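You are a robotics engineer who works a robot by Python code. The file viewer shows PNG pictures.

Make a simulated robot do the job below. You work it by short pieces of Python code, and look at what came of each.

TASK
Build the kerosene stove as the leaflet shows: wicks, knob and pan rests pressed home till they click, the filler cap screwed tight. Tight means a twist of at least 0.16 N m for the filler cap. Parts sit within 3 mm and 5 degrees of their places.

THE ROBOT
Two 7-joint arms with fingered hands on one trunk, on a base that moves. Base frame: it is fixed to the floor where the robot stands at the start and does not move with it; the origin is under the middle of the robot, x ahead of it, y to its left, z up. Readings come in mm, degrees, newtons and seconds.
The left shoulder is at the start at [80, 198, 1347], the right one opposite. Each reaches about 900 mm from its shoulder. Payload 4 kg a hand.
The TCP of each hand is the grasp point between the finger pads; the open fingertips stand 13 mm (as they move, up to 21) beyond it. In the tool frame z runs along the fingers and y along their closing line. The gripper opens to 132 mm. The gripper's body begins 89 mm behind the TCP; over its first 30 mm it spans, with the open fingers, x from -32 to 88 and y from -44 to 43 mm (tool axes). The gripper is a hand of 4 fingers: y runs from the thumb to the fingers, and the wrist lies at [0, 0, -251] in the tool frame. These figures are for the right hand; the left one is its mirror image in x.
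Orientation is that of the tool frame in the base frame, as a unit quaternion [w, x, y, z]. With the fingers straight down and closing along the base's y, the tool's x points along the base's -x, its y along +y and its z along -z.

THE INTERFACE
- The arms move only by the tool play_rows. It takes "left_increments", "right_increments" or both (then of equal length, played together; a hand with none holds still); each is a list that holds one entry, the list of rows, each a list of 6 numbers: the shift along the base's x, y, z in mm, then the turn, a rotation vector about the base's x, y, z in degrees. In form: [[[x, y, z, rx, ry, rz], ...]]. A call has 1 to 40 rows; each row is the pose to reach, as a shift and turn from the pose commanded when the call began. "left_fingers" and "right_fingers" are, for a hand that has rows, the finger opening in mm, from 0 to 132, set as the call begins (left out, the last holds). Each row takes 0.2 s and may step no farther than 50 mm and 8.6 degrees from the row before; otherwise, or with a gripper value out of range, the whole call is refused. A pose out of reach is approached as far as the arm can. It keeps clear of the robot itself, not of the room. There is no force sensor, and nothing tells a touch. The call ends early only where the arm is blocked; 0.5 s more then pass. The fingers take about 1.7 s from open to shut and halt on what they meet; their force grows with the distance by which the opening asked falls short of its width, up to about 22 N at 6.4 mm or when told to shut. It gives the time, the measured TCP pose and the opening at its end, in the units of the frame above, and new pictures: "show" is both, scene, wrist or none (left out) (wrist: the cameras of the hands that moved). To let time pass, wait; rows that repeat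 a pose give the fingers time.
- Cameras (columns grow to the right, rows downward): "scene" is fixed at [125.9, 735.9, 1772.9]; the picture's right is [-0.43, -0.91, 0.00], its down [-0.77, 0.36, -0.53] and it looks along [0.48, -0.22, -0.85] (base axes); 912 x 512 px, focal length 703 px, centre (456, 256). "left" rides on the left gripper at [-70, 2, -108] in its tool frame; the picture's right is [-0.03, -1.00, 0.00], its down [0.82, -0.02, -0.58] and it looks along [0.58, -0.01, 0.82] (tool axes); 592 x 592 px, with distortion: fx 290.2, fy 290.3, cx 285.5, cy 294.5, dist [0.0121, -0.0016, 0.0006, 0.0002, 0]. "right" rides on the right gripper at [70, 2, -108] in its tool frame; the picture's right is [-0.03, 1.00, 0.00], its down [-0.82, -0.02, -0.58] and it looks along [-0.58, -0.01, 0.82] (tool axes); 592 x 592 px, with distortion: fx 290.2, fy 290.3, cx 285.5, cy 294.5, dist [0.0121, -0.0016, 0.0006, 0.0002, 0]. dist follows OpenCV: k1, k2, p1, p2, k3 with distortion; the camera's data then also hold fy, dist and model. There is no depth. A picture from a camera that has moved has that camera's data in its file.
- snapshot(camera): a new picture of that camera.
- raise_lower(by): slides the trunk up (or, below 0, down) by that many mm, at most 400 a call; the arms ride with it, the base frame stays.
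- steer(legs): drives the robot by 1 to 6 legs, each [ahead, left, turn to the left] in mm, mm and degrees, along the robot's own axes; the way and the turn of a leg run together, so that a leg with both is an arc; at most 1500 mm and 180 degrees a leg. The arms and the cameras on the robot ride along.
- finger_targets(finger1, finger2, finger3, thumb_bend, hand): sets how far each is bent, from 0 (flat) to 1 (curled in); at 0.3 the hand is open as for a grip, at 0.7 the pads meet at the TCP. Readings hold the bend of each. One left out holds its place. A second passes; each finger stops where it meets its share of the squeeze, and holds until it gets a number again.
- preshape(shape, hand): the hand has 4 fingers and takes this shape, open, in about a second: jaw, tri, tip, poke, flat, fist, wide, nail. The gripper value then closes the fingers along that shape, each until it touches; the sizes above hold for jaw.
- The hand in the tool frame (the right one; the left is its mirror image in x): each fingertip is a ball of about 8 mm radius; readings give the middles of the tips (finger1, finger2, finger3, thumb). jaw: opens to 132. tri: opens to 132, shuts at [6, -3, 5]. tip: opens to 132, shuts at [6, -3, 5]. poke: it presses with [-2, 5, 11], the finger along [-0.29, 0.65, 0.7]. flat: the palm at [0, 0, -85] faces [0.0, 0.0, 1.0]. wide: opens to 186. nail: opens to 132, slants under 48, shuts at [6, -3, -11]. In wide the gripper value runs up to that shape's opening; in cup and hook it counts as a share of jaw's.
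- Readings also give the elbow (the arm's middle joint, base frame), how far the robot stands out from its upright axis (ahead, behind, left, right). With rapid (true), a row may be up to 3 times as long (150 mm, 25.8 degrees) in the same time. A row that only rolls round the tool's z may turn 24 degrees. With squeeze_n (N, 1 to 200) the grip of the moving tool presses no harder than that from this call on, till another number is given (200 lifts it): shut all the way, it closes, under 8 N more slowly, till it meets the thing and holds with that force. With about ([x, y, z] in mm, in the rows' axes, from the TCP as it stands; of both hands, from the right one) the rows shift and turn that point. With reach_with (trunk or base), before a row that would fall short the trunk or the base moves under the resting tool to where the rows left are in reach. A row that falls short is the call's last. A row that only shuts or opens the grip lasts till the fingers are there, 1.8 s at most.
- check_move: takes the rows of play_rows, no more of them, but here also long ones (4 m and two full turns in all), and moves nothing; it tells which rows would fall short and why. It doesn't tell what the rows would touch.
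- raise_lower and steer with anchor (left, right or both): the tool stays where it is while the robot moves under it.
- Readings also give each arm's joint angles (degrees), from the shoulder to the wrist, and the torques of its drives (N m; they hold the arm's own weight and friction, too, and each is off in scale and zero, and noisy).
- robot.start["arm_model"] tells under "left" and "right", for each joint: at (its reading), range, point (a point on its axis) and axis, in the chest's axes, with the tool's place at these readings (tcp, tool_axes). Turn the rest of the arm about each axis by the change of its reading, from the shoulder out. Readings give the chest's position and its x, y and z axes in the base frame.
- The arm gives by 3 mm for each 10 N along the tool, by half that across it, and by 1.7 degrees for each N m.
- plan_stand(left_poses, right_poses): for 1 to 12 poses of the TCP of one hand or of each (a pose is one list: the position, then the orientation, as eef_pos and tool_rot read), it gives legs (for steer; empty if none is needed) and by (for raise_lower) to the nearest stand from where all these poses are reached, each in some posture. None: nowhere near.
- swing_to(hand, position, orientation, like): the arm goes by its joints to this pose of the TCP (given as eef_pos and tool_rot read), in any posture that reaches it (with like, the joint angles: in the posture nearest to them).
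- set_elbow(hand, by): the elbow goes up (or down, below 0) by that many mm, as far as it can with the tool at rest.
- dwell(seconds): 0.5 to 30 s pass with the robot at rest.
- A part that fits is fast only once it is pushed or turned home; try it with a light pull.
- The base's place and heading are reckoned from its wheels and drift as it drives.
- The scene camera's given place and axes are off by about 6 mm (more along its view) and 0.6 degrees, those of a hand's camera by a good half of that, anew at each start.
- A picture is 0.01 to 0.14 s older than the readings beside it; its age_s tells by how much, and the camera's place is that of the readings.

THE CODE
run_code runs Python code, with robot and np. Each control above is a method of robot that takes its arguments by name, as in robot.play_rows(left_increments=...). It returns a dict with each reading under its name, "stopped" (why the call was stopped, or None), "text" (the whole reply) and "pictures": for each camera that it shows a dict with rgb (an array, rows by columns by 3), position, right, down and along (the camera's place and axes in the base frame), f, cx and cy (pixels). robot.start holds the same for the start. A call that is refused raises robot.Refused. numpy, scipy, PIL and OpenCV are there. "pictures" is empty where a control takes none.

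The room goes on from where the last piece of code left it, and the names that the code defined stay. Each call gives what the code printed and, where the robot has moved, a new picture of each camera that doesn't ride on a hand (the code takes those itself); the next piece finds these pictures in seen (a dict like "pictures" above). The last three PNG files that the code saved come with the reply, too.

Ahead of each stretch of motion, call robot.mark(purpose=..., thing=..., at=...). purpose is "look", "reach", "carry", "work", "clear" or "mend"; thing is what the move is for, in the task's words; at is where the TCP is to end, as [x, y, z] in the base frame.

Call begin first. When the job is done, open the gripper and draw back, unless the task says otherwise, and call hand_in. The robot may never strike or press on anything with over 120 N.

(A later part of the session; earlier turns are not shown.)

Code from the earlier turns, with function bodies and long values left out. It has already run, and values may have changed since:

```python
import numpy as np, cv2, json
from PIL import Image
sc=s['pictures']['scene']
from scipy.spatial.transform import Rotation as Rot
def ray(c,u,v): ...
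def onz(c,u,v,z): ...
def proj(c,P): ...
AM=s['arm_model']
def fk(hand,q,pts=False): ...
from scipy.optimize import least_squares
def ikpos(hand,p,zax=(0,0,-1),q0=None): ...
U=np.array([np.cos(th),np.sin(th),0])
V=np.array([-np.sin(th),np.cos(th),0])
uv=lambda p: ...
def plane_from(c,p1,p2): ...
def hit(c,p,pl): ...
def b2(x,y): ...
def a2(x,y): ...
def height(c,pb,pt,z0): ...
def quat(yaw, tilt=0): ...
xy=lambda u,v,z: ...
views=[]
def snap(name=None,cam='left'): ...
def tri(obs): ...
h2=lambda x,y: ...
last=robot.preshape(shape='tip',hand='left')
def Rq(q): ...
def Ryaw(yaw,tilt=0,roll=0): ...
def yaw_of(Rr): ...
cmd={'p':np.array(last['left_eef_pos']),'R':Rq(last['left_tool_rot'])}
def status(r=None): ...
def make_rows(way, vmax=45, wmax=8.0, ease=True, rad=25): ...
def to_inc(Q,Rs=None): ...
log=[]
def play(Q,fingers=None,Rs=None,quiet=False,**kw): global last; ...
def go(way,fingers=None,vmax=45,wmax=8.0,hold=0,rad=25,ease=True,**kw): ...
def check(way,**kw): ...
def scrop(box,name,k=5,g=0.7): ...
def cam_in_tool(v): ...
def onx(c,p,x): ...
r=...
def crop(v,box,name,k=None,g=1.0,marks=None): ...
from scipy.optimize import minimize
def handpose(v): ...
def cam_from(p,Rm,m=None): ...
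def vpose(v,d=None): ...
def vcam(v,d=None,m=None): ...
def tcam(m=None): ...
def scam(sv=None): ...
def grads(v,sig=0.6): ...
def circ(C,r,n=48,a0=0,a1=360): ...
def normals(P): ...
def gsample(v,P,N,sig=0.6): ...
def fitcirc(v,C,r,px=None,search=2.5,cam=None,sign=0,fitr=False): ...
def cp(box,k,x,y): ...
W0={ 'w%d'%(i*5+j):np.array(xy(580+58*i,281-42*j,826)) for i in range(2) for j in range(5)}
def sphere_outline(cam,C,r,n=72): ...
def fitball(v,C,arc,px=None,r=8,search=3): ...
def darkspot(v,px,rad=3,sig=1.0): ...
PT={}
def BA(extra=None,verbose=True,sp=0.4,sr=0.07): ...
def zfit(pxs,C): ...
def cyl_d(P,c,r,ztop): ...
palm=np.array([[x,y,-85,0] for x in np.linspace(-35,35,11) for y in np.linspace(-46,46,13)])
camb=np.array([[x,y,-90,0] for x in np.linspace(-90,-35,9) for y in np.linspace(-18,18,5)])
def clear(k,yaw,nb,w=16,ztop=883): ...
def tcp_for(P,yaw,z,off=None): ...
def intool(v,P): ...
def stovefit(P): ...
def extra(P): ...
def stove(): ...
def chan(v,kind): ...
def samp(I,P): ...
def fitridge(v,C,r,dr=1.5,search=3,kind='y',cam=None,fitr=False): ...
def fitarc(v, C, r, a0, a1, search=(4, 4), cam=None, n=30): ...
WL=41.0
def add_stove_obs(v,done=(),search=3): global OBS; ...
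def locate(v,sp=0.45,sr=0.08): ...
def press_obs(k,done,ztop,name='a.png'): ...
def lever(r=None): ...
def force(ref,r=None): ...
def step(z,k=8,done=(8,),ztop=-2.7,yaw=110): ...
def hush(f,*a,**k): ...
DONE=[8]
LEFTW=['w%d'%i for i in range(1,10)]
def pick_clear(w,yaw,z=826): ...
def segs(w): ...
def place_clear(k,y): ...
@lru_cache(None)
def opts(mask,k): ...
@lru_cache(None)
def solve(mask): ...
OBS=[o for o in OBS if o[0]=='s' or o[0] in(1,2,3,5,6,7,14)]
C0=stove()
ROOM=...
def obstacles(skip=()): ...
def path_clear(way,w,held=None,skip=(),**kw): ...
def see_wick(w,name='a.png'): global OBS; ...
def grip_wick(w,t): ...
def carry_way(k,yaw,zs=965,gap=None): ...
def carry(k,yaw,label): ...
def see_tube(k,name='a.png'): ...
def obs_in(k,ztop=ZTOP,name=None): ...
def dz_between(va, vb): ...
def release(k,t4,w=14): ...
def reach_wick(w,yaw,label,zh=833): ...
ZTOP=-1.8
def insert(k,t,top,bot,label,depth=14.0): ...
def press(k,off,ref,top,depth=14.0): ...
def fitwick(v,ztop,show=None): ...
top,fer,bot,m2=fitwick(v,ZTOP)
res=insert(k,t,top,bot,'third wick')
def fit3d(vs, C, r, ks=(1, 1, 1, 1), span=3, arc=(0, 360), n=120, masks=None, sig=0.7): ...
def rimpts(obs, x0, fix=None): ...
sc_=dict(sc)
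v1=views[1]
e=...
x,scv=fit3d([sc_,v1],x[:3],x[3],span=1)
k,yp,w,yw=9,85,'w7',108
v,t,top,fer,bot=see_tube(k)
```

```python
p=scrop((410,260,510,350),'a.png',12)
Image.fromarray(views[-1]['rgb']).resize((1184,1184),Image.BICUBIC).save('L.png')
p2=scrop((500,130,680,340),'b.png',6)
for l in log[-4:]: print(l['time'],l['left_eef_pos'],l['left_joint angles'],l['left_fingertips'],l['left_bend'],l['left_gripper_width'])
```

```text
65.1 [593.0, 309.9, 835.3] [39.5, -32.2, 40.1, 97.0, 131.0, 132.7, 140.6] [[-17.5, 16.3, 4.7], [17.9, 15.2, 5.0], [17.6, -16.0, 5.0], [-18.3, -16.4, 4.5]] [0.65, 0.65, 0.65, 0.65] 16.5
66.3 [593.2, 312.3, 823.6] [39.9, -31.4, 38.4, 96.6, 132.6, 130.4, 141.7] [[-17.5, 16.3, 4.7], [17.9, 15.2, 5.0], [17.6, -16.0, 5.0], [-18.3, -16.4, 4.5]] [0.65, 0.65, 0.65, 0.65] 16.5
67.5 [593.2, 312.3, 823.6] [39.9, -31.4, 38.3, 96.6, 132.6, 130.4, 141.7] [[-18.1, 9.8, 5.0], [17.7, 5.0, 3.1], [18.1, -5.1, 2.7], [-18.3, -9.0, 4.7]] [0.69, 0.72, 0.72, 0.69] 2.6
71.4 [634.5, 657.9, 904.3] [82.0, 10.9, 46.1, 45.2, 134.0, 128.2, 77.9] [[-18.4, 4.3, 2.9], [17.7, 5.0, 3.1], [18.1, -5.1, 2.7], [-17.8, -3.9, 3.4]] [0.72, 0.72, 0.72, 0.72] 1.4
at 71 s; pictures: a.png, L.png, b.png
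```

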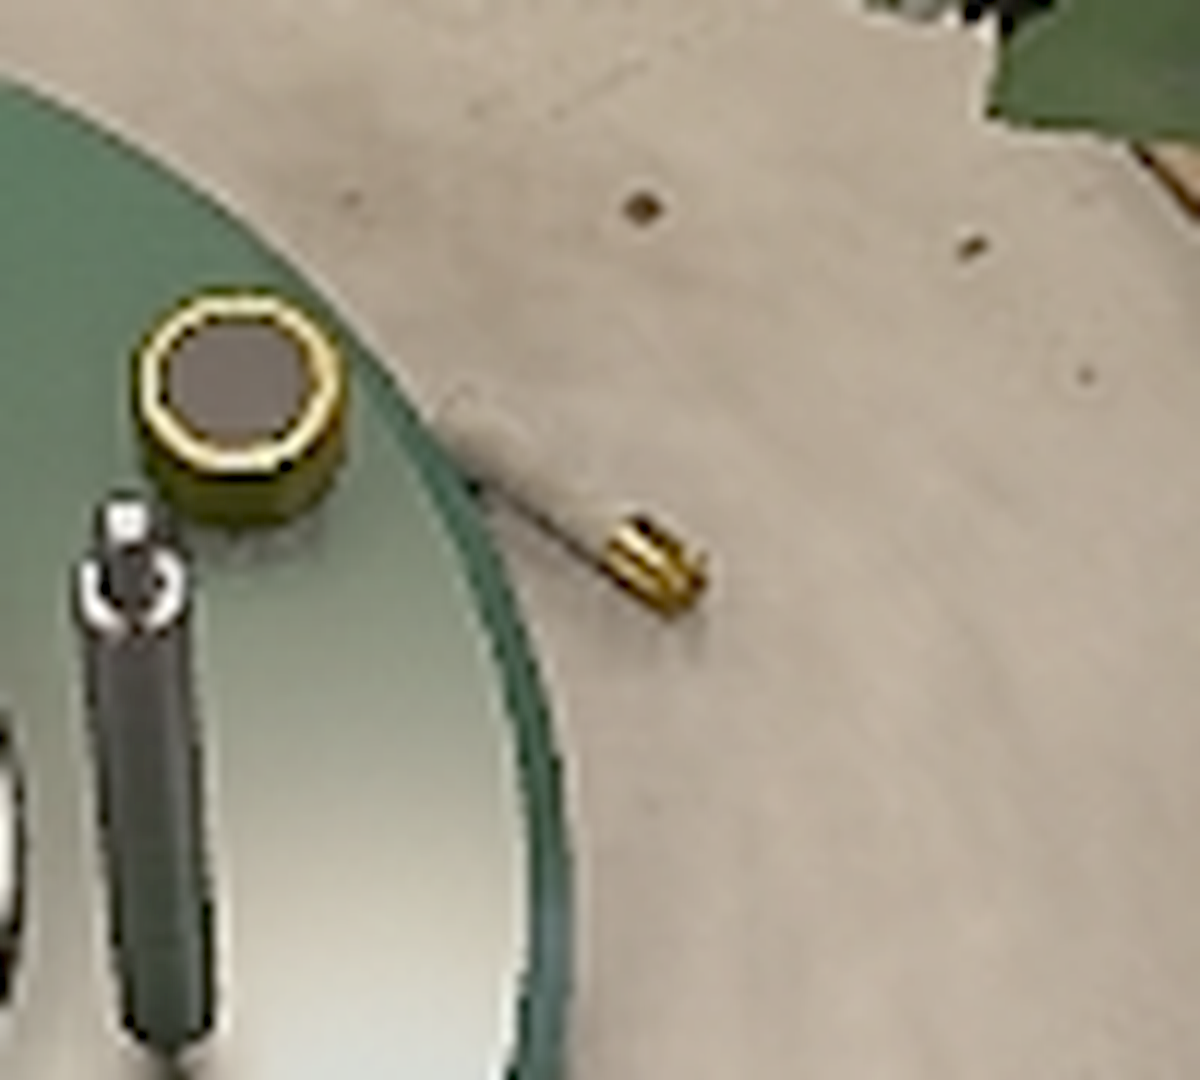

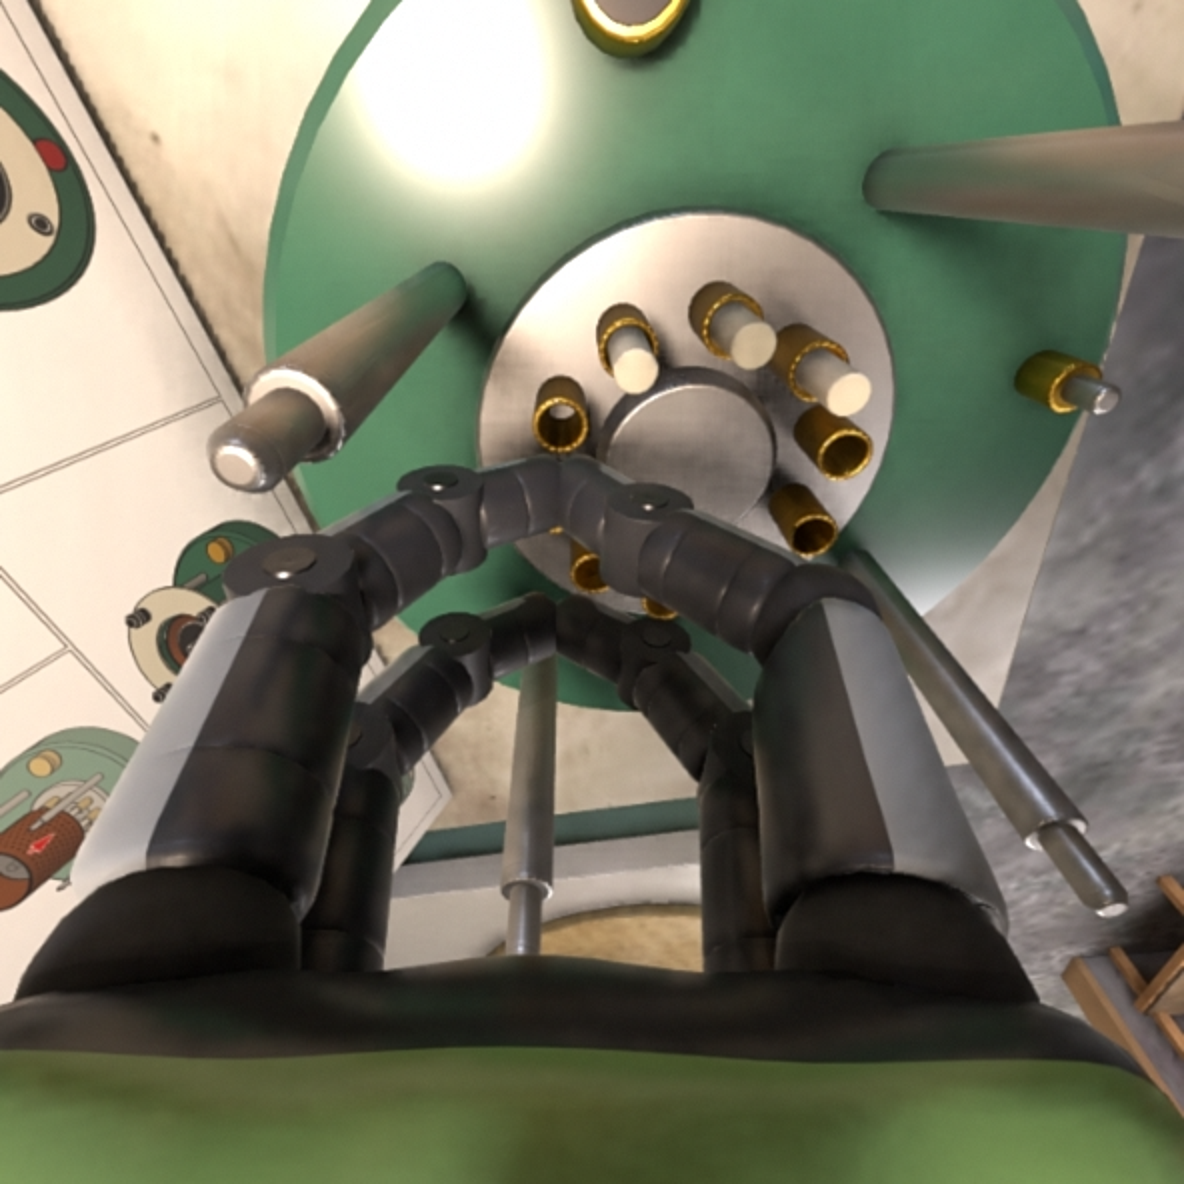

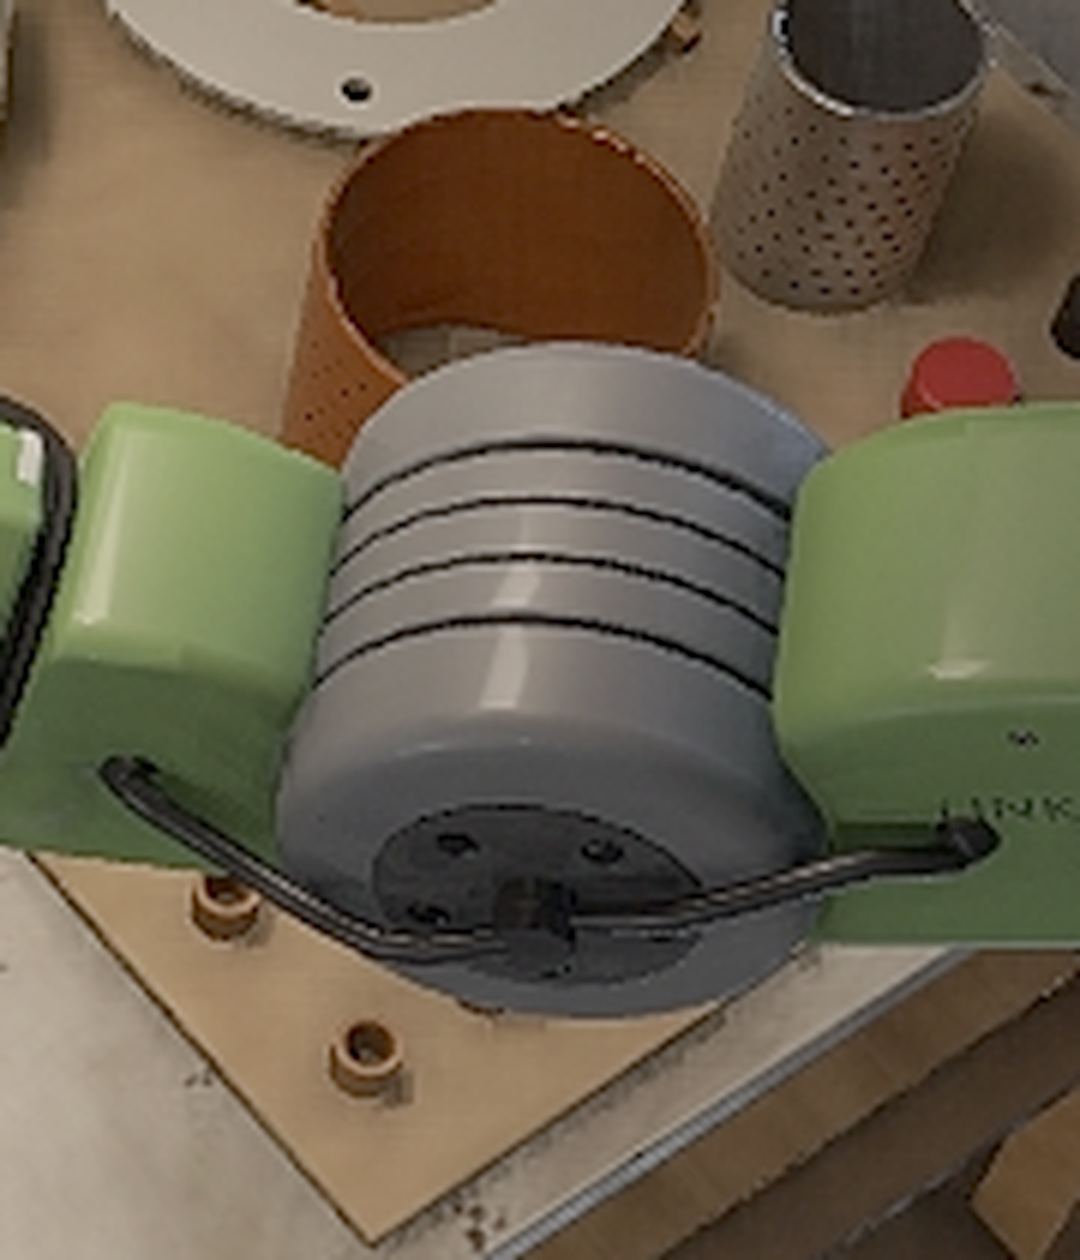

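```python
S=scam(); Bx=(410,260)
Ww=onz(S,*cp(Bx,12,458,425),783); Wf=onz(S,*cp(Bx,12,688,590),783); a=Wf-Ww; print(Ww,Wf,np.linalg.norm(a),np.degrees(np.arctan2(a[1],a[0])))
print('radial',np.linalg.norm((Ww-C0)[:2]),np.linalg.norm((Wf-C0)[:2]))
v=views[6]; v5=views[5]
print('tank outer',[np.linalg.norm((onz(vcam(v),*h2(*p),z)-C0)[:2]).round(1) for z in (815,822,828) for p in ((600,4),(955,370),(205,330),(580,739))])
print('tank top edge',[np.linalg.norm((onz(vcam(v),*h2(*p),z)-C0)[:2]).round(1) for z in (826,830) for p in ((590,31),(215,350),(940,350))])
print('tank foot',[np.linalg.norm((onz(vcam(v5),*h2(*p),778.3)-C0)[:2]).round(1) for p in ((380,437),(270,452),(470,448))])
def ikfull(pos,Rm,q0=None,n=12,seed=0,chest=None):
    ch=np.array(last['chest position']); 
    if chest is not None: ch[2]=chest
    A=np.array(last['chest axes']).T; pl=A.T@(np.array(pos)-ch); Rl=A.T@Rm.as_matrix()
    m=AM['left']; lo,hi=np.array(m['range']).T; rng=np.random.default_rng(seed); out=[]
    for i in range(n):
        q=np.array(last['left_joint angles'] if q0 is None else q0) if i==0 else rng.uniform(lo,hi)
        def f(q):
            T,B=fk('left',q); return np.r_[T-pl,Rot.from_matrix(B@Rl.T).as_rotvec()*300]
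        r_=least_squares(f,np.clip(q,lo+.5,hi-.5),bounds=(lo,hi),max_nfev=80)
        if np.linalg.norm(r_.fun)<2:
            P=fk('left',r_.x,True)[2]@A.T+ch; out.append((r_.x.round(0),P))
    return out
print(r['text'][:10])
```

```text
[625.34 515.55 783.  ] [590.06 498.84 783.  ] 39.03677702675992 -154.6497660819345
radial 146.95038905530316 160.78450713194695
tank outer [np.float64(134.1), np.float64(136.3), np.float64(134.7), np.float64(141.5), np.float64(132.8), np.float64(132.7), np.float64(131.6), np.float64(133.3), np.float64(131.7), np.float64(129.7), np.float64(129.0), np.float64(126.4)]
tank top edge [np.float64(127.4), np.float64(126.4), np.float64(126.7), np.float64(126.8), np.float64(124.7), np.float64(125.0)]
tank foot [np.float64(131.2), np.float64(132.9), np.float64(134.9)]
taken
at 71 s; pictures: none, as the robot has not moved
```

```python
def Rtilt(yaw,tilt): return Ryaw(yaw,tilt)   # tilt>0: fingers point toward the camera's heading
print(Ryaw(0,45).as_matrix().round(2))
camb=np.array([[x,y,z,0] for x in np.linspace(-95,-35,7) for y in np.linspace(-18,18,3) for z in(-92,-125)])
wrist=np.array([[0,0,z,r_] for z,r_ in((-110,40),(-140,45),(-170,45),(-200,48),(-251,62))])
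HOLD={w:np.r_[PT[w][:2],800.5] for w in W0}
def scene_clear(P,rr,skip=()):
    ob=obstacles(skip)
    for w in W0:
        if 'h'+w not in skip: ob['h'+w]=(HOLD[w],9,800.5)
    ob['tank']=(C0,132,829); ob['spindle']=(PT['spindle'],6,857); ob['disc']=(np.array([731.5,382,0]),39,795); ob['discknob']=(np.array([731.5,382,0]),7,815)
    d={k:(cyl_d(P,*o)-rr).min() for k,o in ob.items() if k not in skip}
    u_=P@U; v_=P@V
    d['table']=(np.hypot(np.maximum(513-u_,0),np.maximum(P[:,2]-778.3,0))-rr).min()
    d['board']=(np.sqrt(np.maximum(539-u_,0)**2+np.maximum(v_-308,0)**2+np.maximum(P[:,2]-786.3,0)**2)-rr).min()
    return sorted((round(float(x),1),k) for k,x in d.items() if k not in skip)
def pose_clear(p,Rm,ws,skip=(),held=None):
    F=np.vstack([segs(w) for w in np.atleast_1d(ws)]+[palm,camb,wrist]+([held] if held is not None else [])); return scene_clear(p+Rm.apply(F[:,:3]),F[:,3],skip)
PINCH=np.array([-18,0.3,5.])
for hw in ('w5','w0','w6'):
  for h in range(-180,180,20):
    a=np.array([np.cos(np.radians(h)),np.sin(np.radians(h)),0])
    R1=Ryaw(h,45); p1=HOLD[hw]+[0,0,4.9]-a*17-R1.apply(PINCH)
    R2=Ryaw(h,-45); p2=np.r_[HOLD[hw][:2],790+35]-R2.apply(PINCH)
    c1=pose_clear(p1,R1,(0,18),skip=('h'+hw,))[0]; c2=pose_clear(p2,R2,(-3,16),skip=('h'+hw,))[0]
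    s1=ikfull(p1,R1,n=5) if c1[0]>4 else []; s2=ikfull(p2,R2,n=5) if c2[0]>3 else []
    if s1 or s2: print(hw,h,'pick',c1,s1[0][0] if s1 else None,'| stand',c2,s2[0][0] if s2 else None)
```

```text
[[ 0.71  0.    0.71]
 [ 0.   -1.    0.  ]
 [ 0.71  0.   -0.71]]
w5 -140 pick (11.1, 'board') [  60.    7.   48.   19.  115.  164. -152.] | stand (0.4, 'hw6') None
w5 -120 pick (11.1, 'board') [  68.    2.   64.    2.  142.  141. -122.] | stand (-6.7, 'hw6') None
w5 -60 pick (11.1, 'board') [ 89.   9. -26. 111. 163. 147. -77.] | stand (-20.7, 'orange') None
w5 -40 pick (8.8, 'hw0') [  93.  -49.   70.   58.   79. -110. -162.] | stand (-16.1, 'orange') None
w5 -20 pick (11.1, 'board') [  94.  -30.    9.  111.   77. -102. -144.] | stand (1.0, 'hw6') None
w5 0 pick (-0.6, 'w1') None | stand (5.2, 'board') [ 44.  10.  41.  23.  96. 163.   2.]
w5 20 pick (2.5, 'w1') None | stand (5.2, 'board') [ 52.  13.  42.  17. 108. 161.  17.]
w5 40 pick (2.3, 'hw6') None | stand (4.2, 'rest0') [ 60.  11.  42.  21. 114. 164.  27.]
w5 60 pick (1.0, 'hw6') None | stand (5.2, 'board') [ 68.   4.  44.  28. 123. 164.  41.]
w5 120 pick (-10.5, 'orange') None | stand (5.2, 'board') [ 90. -12.  16.  87. 164. 145. 102.]
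w0 -80 pick (11.1, 'board') [  89.  -34.   71.   40.  153.  144. -103.] | stand (-0.4, 'hw1') None
w0 -60 pick (11.1, 'board') [ 97. -24.  27.  88. 153. 155. -93.] | stand (-8.1, 'w1') None
w0 -40 pick (11.1, 'board') [ 105.  -60.   80.   54.   79. -115. -171.] | stand (-9.2, 'w1') None
w0 20 pick (6.4, 'w1') [  79.  -59.   13.  119.   45.  -43. -129.] | stand (5.2, 'board') None
w0 100 pick (2.7, 'w3') None | stand (5.2, 'board') [ 90. -23.  47.  61. 138. 163.  63.]
w0 120 pick (-1.3, 'w1') None | stand (5.2, 'board') [ 99. -30.  40.  76. 156. 150.  87.]
w6 -160 pick (4.7, 'discknob') [  47.    7.   50.   16.  109.  163. -160.] | stand (-7.4, 'w2') None
w6 -80 pick (9.3, 'hw5') [ 77. -24.  53.  55. 162. 142. -87.] | stand (-18.9, 'orange') None
w6 -60 pick (4.4, 'hw5') [  83.  -46.   80.   41.   79. -115. -169.] | stand (-30.4, 'orange') None
at 71 s; pictures: none, as the robot has not moved
```

```python
pickviews=[v for v in views if v['tcp'][1]<480 and v['id'] not in (0,4)]
print([(v['id'],v['tcp'].tolist()) for v in pickviews])
for i in range(10): PT['h%d'%i]=np.r_[PT['w%d'%i][:2],800.5]
def hand_mask(w=16.5):
    m=np.zeros((592,592),np.uint8); tc=tcam()
    for F in segs(w):
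        if F[2]>-80: cv2.fillPoly(m,[np.int32(sphere_outline(tc,F[:3],F[3]+2.5))],1)
    m[430:,:200]=1; m[430:,350:]=1; m[470:]=1; return m
def holder_obs(v,standing,w=16.5,search=2.5):
    cam=vcam(v); m=hand_mask(w); out=[]; mk=[]
    for o in standing:
        for z in np.arange(800,829,3.): cv2.fillPoly(m,[np.int32(proj(cam,circ(np.r_[PT[o][:2],z],5.6)).round())],1)
    for i in range(10):
        C=PT['h%d'%i]; c0=proj(cam,C)[0]
        if not(15<c0[0]<577 and 15<c0[1]<460) or (C-cam['position'])@cam['along']<40: continue
        Ps=[proj(cam,circ(C,r_,60)) for r_ in (6.3,9.0)]; Ns=[normals(P) for P in Ps]
        ok=[m[np.clip(P[:,1].round().astype(int),0,591),np.clip(P[:,0].round().astype(int),0,591)]==0 for P in Ps]
        if ok[0].mean()<0.45: continue
        def sco(x):
            g1=gsample(v,Ps[0][ok[0]]+x,Ns[0][ok[0]]).sum(-1); g2=np.linalg.norm(gsample(v,Ps[1][ok[1]]+x,Ns[1][ok[1]]),axis=-1)
            return -(np.mean(np.clip(g1,0,None)**.7)+.5*np.mean(g2**.7))
        G=np.arange(-search,search+.01,.5); b=min((sco(np.array([a,b])),a,b) for a in G for b in G); x0=np.array(b[1:])
        r_=minimize(sco,x0,method='Nelder-Mead',options=dict(initial_simplex=x0+np.array([[0,0],[.4,0],[0,.4]]),xatol=.01,fatol=1e-3))
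        if -r_.fun>7: out.append((v['id'],'h%d'%i,c0+r_.x,.3 if ok[0].mean()>.9 else .5)); mk.append(Ps[0][ok[0]]+r_.x)
    return out,mk
allw=['w%d'%i for i in range(10)]
gone={1:[],2:[],3:[],5:['w0']}
ids=[v['id'] for v in pickviews if v['id']>5]; 
for n,i in enumerate(ids): gone[i]=['w0','w5','w6'][:n+1]
OBS=[o for o in OBS if (o[0]=='s' or o[0] in (1,2,3,5,6,7,14) or o[0] in ids) and not(o[1][0]=='h')]
for v in pickviews:
    o,mk=holder_obs(v,[w for w in allw if w not in gone[v['id']]],132 if v['id']==1 else 20); OBS+=o; print(v['id'],[q[1] for q in o])
    if v['id']==ids[-1]: crop(v,(100,0,500,400),'a.png',3,.8,mk)
ex0=extra
def extra(P):
    H=[n for n in P if n[0]=='h']; Z=np.array([P[n][0]+1j*P[n][1] for n in H]); I=np.array([[1,int(n[1])//5,int(n[1])%5] for n in H],float)
    co=np.linalg.lstsq(I.astype(complex),Z,rcond=None)[0]; e=Z-I@co; z=np.array([P[n][2] for n in H])
    dw=np.concatenate([P[n][:2]-P['w'+n[1]][:2] for n in H])
    return np.r_[ex0(P),e.real/.05,e.imag/.05,(z-z.mean())/.05,dw/.3]
sd=BA(extra); C0=stove()
for i in range(10): print(i,PT['w%d'%i],PT['h%d'%i])
v=views[ids[-1]]; print('w7 in tool',intool(v,PT['w7']),intool(v,PT['h7']))
for i,w in zip(ids,('w5','w6')): print(w,intool(views[i],PT[w]))
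```

```text
[(1, [626.7, 375.2, 1005.5]), (2, [528.5, 388.0, 901.3]), (3, [524.3, 384.8, 828.8]), (5, [556.5, 475.2, 945.4]), (31, [595.5, 393.0, 835.4]), (37, [585.3, 352.3, 833.8]), (43, [593.0, 309.9, 835.3])]
1 ['h8']
2 ['h0', 'h1', 'h5', 'h6']
3 ['h5', 'h6']
5 ['h0', 'h5']
31 ['h0', 'h1', 'h5', 'h7']
37 ['h2', 'h3', 'h5', 'h6', 'h7']
43 ['h3', 'h4', 'h5', 'h6', 'h7', 'h8']
cost 81.4 mount [-2.12 -2.98 -0.57 -0.1  -0.22 -0.4 ] +- [0.28 0.28 0.33 0.07 0.08 0.08] scene [ 8.66 -0.27 -5.51 -0.02 -0.09 -0.37]
1 rms 0.27 [-0.04 -0.03  0.51  0.01  0.    0.03] []
2 rms 0.32 [-0.1  -0.62 -0.45 -0.07  0.02 -0.13] []
3 rms 0.17 [ 0.45  0.25  0.38  0.   -0.02  0.03] []
5 rms 0.27 [-0.67  0.03  0.55  0.04  0.09 -0.01] []
6 rms 0.27 [ 0.1  -0.11 -0.06  0.02 -0.08  0.06] []
7 rms 0.08 [ 0.45  0.18 -0.34  0.01 -0.01  0.01] []
14 rms 0.10 [-0.11 -0.33  0.32 -0.02  0.   -0.02] []
31 rms 0.50 [-0.75 -0.43 -0.27 -0.   -0.01 -0.05] [('h0', [-0.8, -0.0])]
37 rms 0.71 [ 0.56  0.7   0.08 -0.    0.01  0.01] [('h2', [-0.6, 1.7]), ('h6', [-0.2, 1.5])]
43 rms 0.47 [-0.04  0.38 -0.83 -0.   -0.01  0.07] []
s rms 0.31  []
tips [ 0.01 -0.45 -0.29 -1.01  0.93 -0.39 -0.87  0.12  1.    0.81  0.98  0.34  0.54  0.32 -0.75  0.97]
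stove [595.99 659.36 858.07] r 41.85 ang 8.74 posts [646.22 727.86 953.83] rp 84.94
0 [527.85 366.82 828.56] [527.67 366.89 800.23]
1 [535.03 325.48 828.56] [535.   325.56 800.22]
2 [542.31 284.32 828.56] [542.24 284.21 800.22]
3 [549.58 242.97 828.56] [549.52 242.93 800.22]
4 [556.75 201.62 828.56] [556.78 201.57 800.23]
5 [584.77 376.78 828.55] [584.74 376.78 800.23]
6 [591.94 335.54 828.55] [592.01 335.43 800.22]
7 [599.3  294.17 828.6 ] [599.32 294.08 800.21]
8 [606.43 252.73 828.56] [606.6  252.76 800.22]
9 [614.17 210.99 828.56] [613.98 211.47 800.5 ]
w7 in tool [-17.44   0.58   6.01] [-17.66   0.66  34.39]
w5 [-18.44   1.12   6.12]
w6 [-18.76  -0.57   5.78]
at 71 s; pictures: a.png
```

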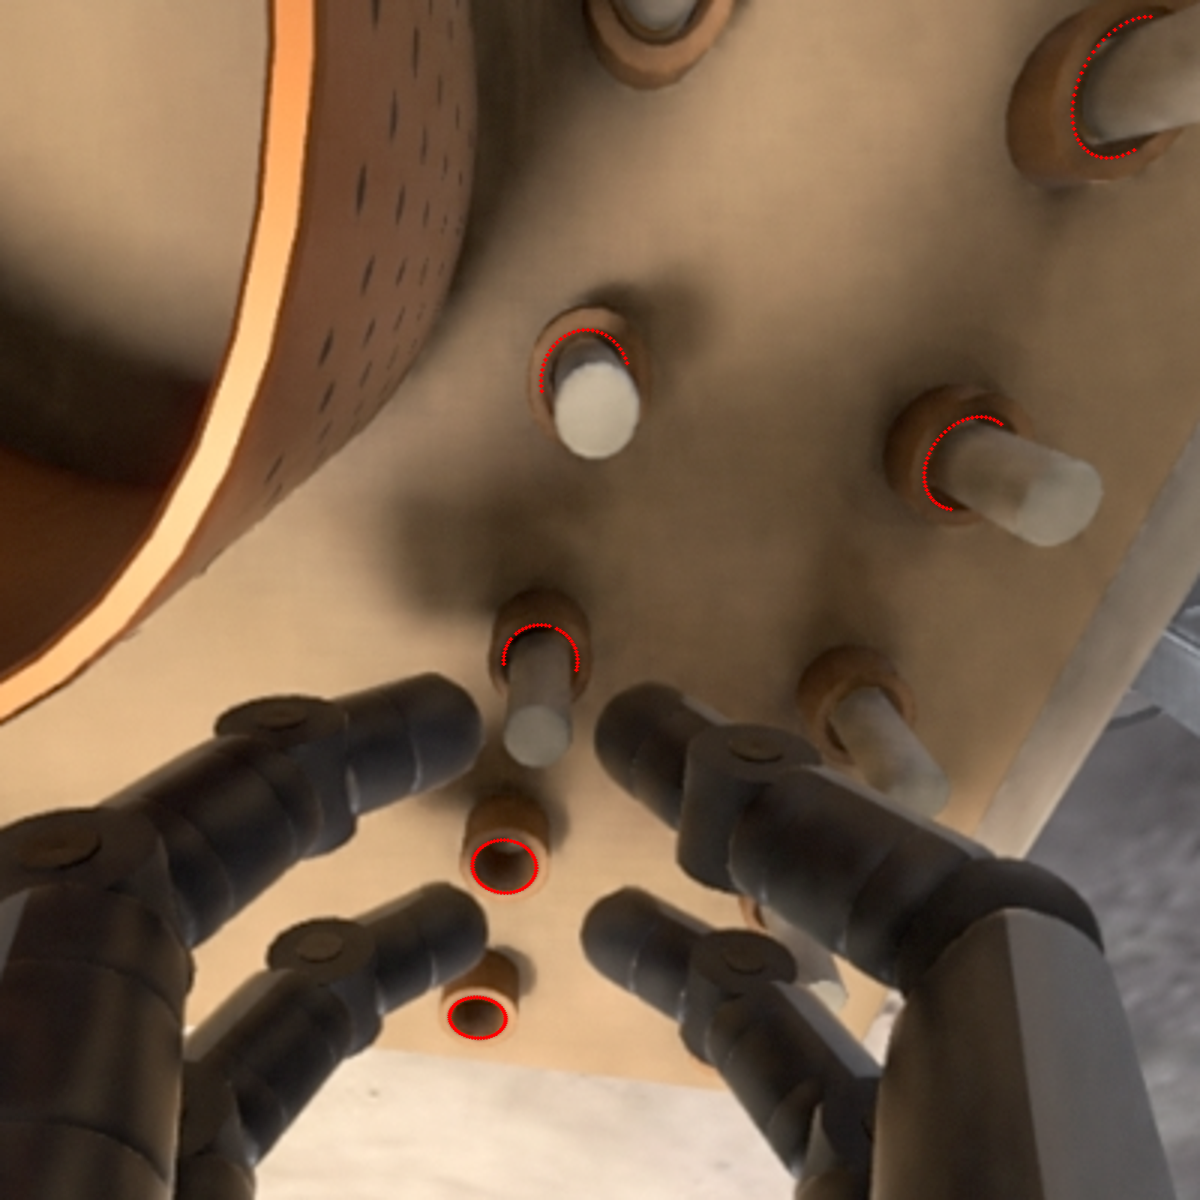

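```python
OBS=[(o[0],o[1],o[2],1.0) if (o[1][0]=='h' and o[3]>.4) else o for o in OBS]; hush(BA,extra); C0=stove()
HOLD={w:PT['h'+w[1]].copy() for w in W0}
def see_wick(w,name='a.png'):
    global OBS
    v=snap(); vid=v['id']; mk=[]; cam=vcam(v)
    for o in LEFTW:
        px=proj(cam,PT[o])[0]; t=intool(v,PT[o])
        if o==w or (20<px[0]<570 and 20<px[1]<205 and t[2]>-20):
            c,rr,P,scv=fitcirc(v,PT[o],4.75,search=3.5)
            if o==w or scv>11: OBS.append((vid,o,c,.3 if scv>11 else .5)); mk.append(P)
    hush(locate,v)
    o,m2=holder_obs(v,LEFTW,last['left_gripper_width'],search=2); OBS+=[(a,b,c,d if d<.4 else 1.0) for a,b,c,d in o]
    locate(v); t=intool(v,PT[w]); print('wick in tool',t)
    if name: crop(v,(200,150,380,330),name,6,0.8,mk+m2)
    return v,t
def grip_wick(w,t,name='c.png'):
    y=cmd['yaw']
    for it in range(2):
        e=t-np.array([-18.0,0.3,ZTOP])
        if it and abs(e[0])<0.55 and abs(e[1])<0.9 and abs(e[2])<1.0: break
        d=Ryaw(y).apply(e); go([(cmd['p']+d*[1,1,.4],y),(cmd['p']+d,y)],vmax=5,quiet=True,rad=2,hold=0)
        v,t=see_wick(w,None)
    play(np.array([np.r_[cmd['p'],y]]),fingers=0,quiet=True,squeeze_n=8); LEFTW.remove(w); print('tips',last['left_fingertips'],last['left_gripper_width'])
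    global ZNOW; ZNOW=t[2]
    v=snap(); top,fer,bot,m2=fitwick(v,ZNOW); crop(v,(215,160,345,280),name,9,0.8,m2); return top
robot.mark(purpose='reach',thing='next wick (the fourth one fell)',at=list(map(float,tcp_for(PT['w1'],85,826))))
_go=go
w,yw='w1',88
tg=tcp_for(PT[w],yw,833); p0=cmd['p'].copy()
way=[(np.r_[p0[:2],965],85),([606,600,985],86),(np.r_[tg[:2],905],yw),(tg,yw)]
print(path_clear(way,(0,17),skip=(w,),rad=18))
go(way,fingers=17,hold=1,rad=18)
v,t=see_wick(w,'b.png')
assert np.abs(t[:2]-[-18.1,.5]).max()<2.8
grip_wick(w,t)
```

```text
stove [595.97 659.39 858.1 ] r 41.85 ang 8.74 posts [646.23 727.9  953.81] rp 84.97
[(10.5, 'P3'), (16.7, 'U8'), (22.9, 'P2'), (27.9, 'w2')]
t 75.5 stop None tcp [535.5, 343.0, 833.4] err [-0.32 -0.49  0.4 ] yaw 88.2 zax [-0.08 -0.08] w 17.4 bend [0.65, 0.65, 0.65, 0.65]
   tips [[-18.1, 17.0, 4.6], [17.7, 16.2, 5.1], [17.9, -17.0, 5.0], [-18.5, -16.3, 5.4]] j [50.4, -39.2, 36.3, 107.1, 132.0, 131.7, 110.3] tq [0.94, 0.8, 9.95, 6.84, -0.09, 0.1, 0.05] chest z 1345.0
locate [ 0.07 -0.37 -0.04 -0.04  0.02 -0.09] [('w1', [0.1, -0.2]), ('w2', [-0.1, 0.3]), ('h0', [0.4, 0.1]), ('h1', [0.1, 2.0]), ('h2', [-0.8, 1.1]), ('h7', [0.2, -0.6]), ('h8', [-0.6, -1.6])] pose-cmd [0.23 0.22 0.91]
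wick in tool [-18.2   -0.44   5.5 ]
locate [-0.23 -0.09 -0.26 -0.02  0.04 -0.07] [('w1', [0.1, -0.1]), ('w2', [-0.2, 0.2]), ('h0', [0.8, 0.2]), ('h1', [0.1, 1.5]), ('h2', [-0.9, 1.5]), ('h7', [0.3, -0.4]), ('h8', [-0.3, -1.0])] pose-cmd [0.27 0.15 1.13]
wick in tool [-17.96   0.26  -1.58]
tips [[-17.9, 10.8, 5.5], [18.6, 5.8, 4.7], [18.4, -6.3, 4.7], [-18.1, -9.6, 5.6]] 3.4
foot fit dropped [-12.72   1.16  39.42]
wick top [-17.85   0.17  -1.58] fer [-17.08   0.97  28.42] bot [-16.68   1.17  39.42] sc 9 7 8
at 77 s; pictures: scene, b.png, c.png
```

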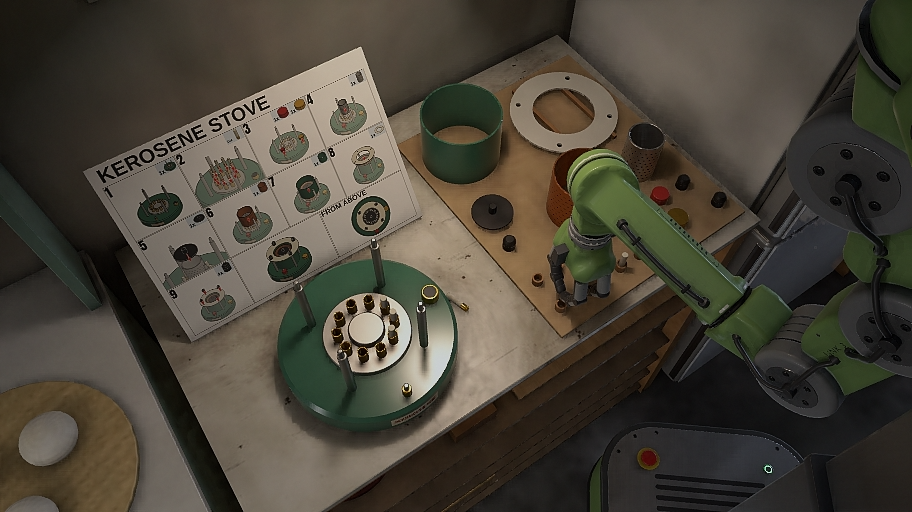

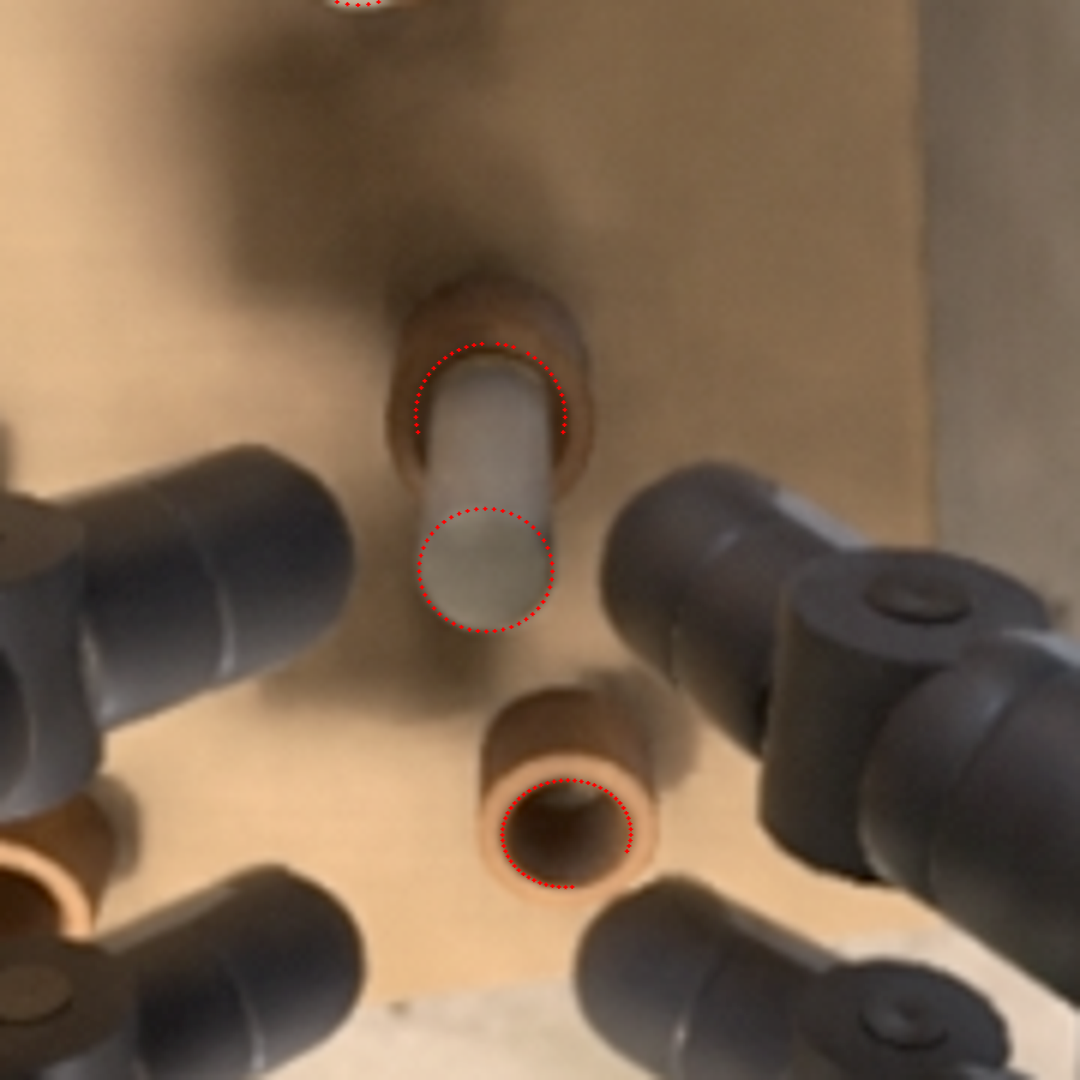

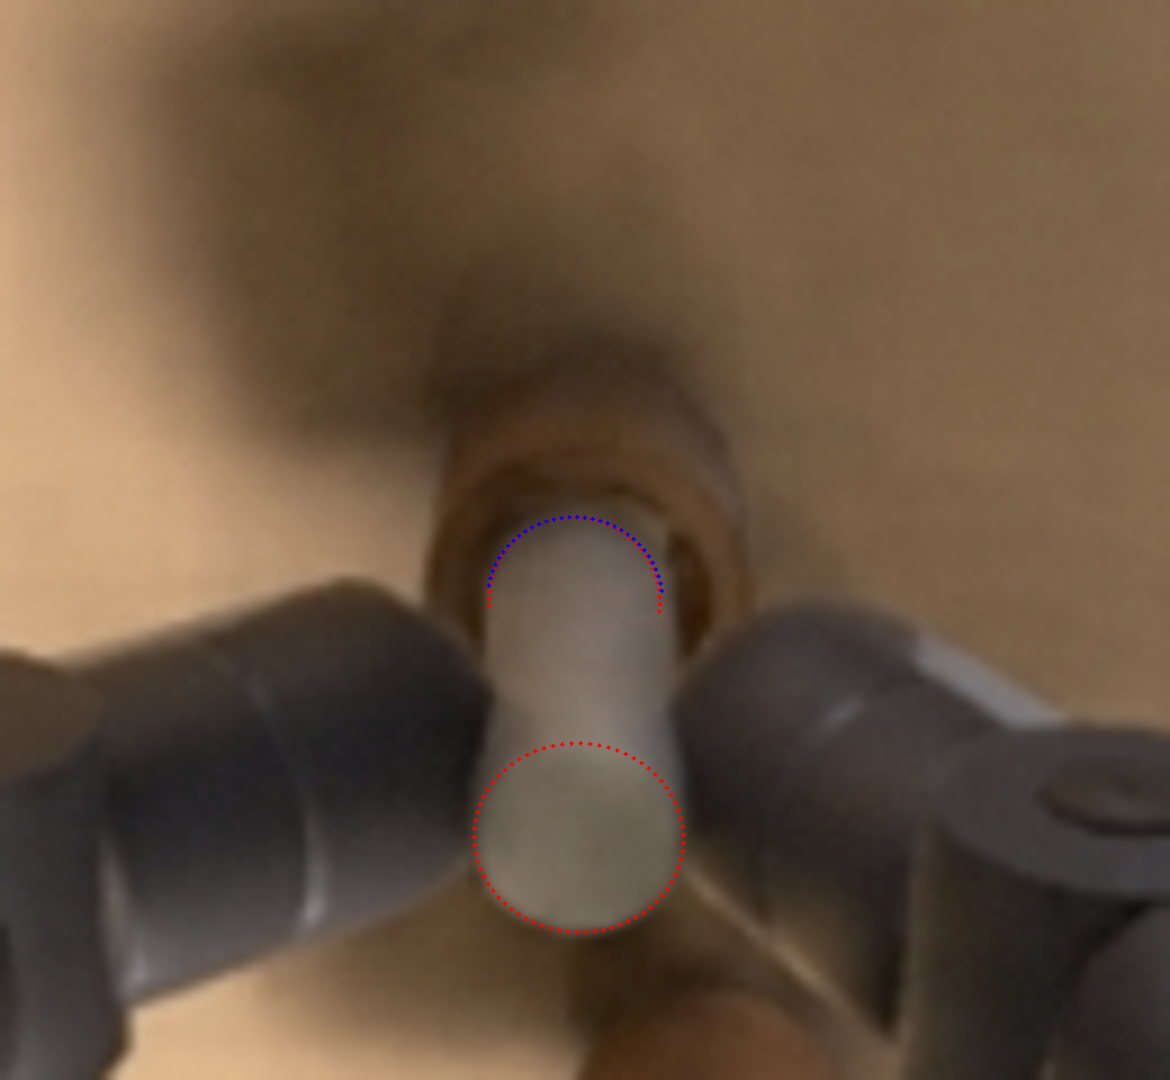

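```python
def see_tube(k,name='a.png'):
    v=snap(); mk=add_stove_obs(v,done=DONE); locate(v); top,fer,bot,m2=fitwick(v,ZNOW); t=intool(v,PT['U%d'%k]); print('tube in tool',t)
    crop(v,(215,160,345,280),name,9,0.8,mk+m2); return v,t,top,fer,bot
def insert(k,t,top,bot,label,depth=14.0):
    y=cmd['yaw']; foot=np.array([bot[0]-0.2,bot[1]]); d=Ryaw(y).apply(np.r_[t[:2]-foot,0]); p=cmd['p']+d
    assert np.linalg.norm(d)<3
    robot.mark(purpose='work',thing='press the '+label+' home',at=[float(p[0]),float(p[1]),875.])
    dn=t[2]-22.5
    Q=np.array([np.r_[p+[0,0,-z],y] for z in (3,7,11,dn*.5+5.5,dn,dn)]); play(Q,quiet=True); ref=log[-1]
    v,top2,t2=obs_in(k,ZNOW); off=cmd['p'][2]-t2[2]
    print('in: top shift',top2-top,'tube',t2,'off %.2f'%off,'tq',ref['left_joint torques'])
    if np.abs(top2-top).max()>0.7 or t2[2]>24.1: print('CHECK'); obs_in(k,ZNOW,'b.png'); return False
    return press(k,off,ref,top,depth)
def press(k,off,ref,top,depth=14.0):
    y=cmd['yaw']; zf=off+ZNOW+19.7; p=cmd['p'].copy(); z0=p[2]
    Q=np.array([np.r_[p[:2],z,y] for z in (z0-1.5,z0-3.2,zf-1,zf-depth*.35,zf-depth*.7,zf-depth,zf-depth)])
    play(Q,fingers=0,squeeze_n=200,quiet=True); F=force(ref)[1]
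    if F<19: go([(cmd['p']+[0,0,-min(5,(21-F)*depth/max(F,10))],y)],vmax=5,hold=1,ease=False,quiet=True); print('topped up from %.1f'%F); F=force(ref)[1]
    v,top3,t3=obs_in(k,ZNOW); print('pressed %.1f N'%F,'top shift',top3-top,'tube',t3)
    zp=zf+0.4
    Q=np.array([np.r_[p[:2],z,y] for z in (zf-8,zf-3,zf-0.7,zp,zp)]); play(Q,quiet=True)
    v,top4,t4=obs_in(k,ZNOW,'b.png'); lag=cmd['p'][2]-off-t4[2]
    print('pull %.1f N'%force(ref)[1],'top shift',top4-top,'tube',t4,'held back %.2f mm'%lag)
    return lag,t4
k=9
carry(k,85,'fourth wick'); v,t,top,fer,bot=see_tube(k)
```

```text
carry z 965 [(9.5, 'P3'), (15.2, 'U0'), (15.8, 'U8'), (23.5, 'P2')] 12
t 81.5 stop None tcp [633.2, 658.7, 905.8] err [-1.05  0.41  2.8 ] yaw 85.1 zax [-0.32  0.01] w 2.3 bend [0.69, 0.71, 0.71, 0.69]
   tips [[-17.9, 10.8, 5.5], [18.2, 5.6, 4.3], [18.1, -6.3, 4.0], [-18.1, -9.6, 5.6]] j [82.1, 11.6, 44.5, 47.3, 132.7, 130.2, 76.5] tq [0.85, 18.0, 16.55, 6.45, -0.18, 0.16, 0.03] chest z 1350.0
locate [ 0.61 -0.42 -0.24 -0.02 -0.02  0.02] [('U1', [-0.2, -0.1]), ('U2', [-0.1, -0.3]), ('U4', [0.1, -0.1]), ('U5', [0.0, -0.0]), ('U9', [-0.0, 0.2])] pose-cmd [-0.44  0.3   2.1 ]
wick top [-17.98   0.35  -1.58] fer [-17.87   0.98  28.42] bot [-17.73   1.1   39.42] sc 22 16 10
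tube in tool [-18.32   1.17  47.01]
at 82 s; pictures: scene, a.png
```

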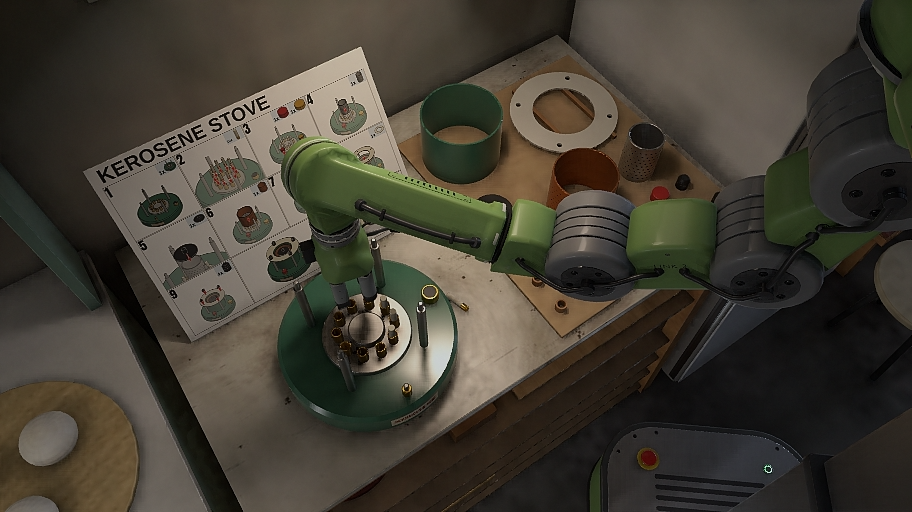

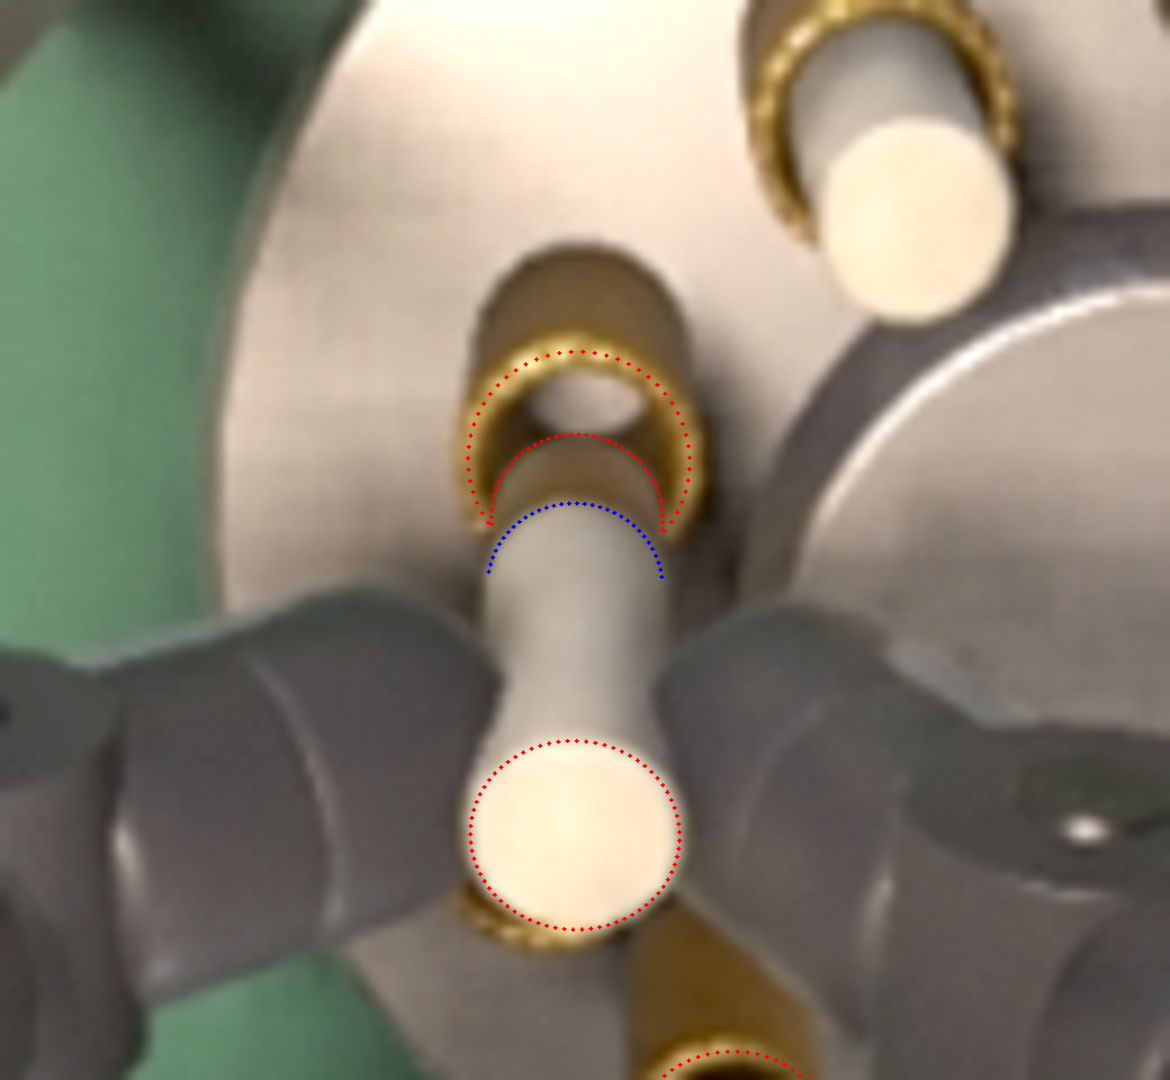

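```python
res=insert(k,t,top,bot,'fourth wick'); print(last['left_fingertips'])
```

```text
in: top shift [-0.13  0.   -0.  ] tube [-16.95   0.63  22.32] off 856.16 tq [0.78, 18.39, 15.57, 6.66, -0.03, 0.05, 0.12]
pressed 24.4 N top shift [ 1.51  0.77 -0.  ] tube [-17.9    0.97  15.71]
pull -0.3 N top shift [ 0.5   0.46 -0.  ] tube [-17.65   0.73  17.99] held back 0.52 mm
[[-17.8, 10.6, 5.4], [17.0, 4.7, 3.9], [18.6, -4.9, 4.0], [-18.2, -8.9, 5.0]]
at 86 s; pictures: scene, b.png
```

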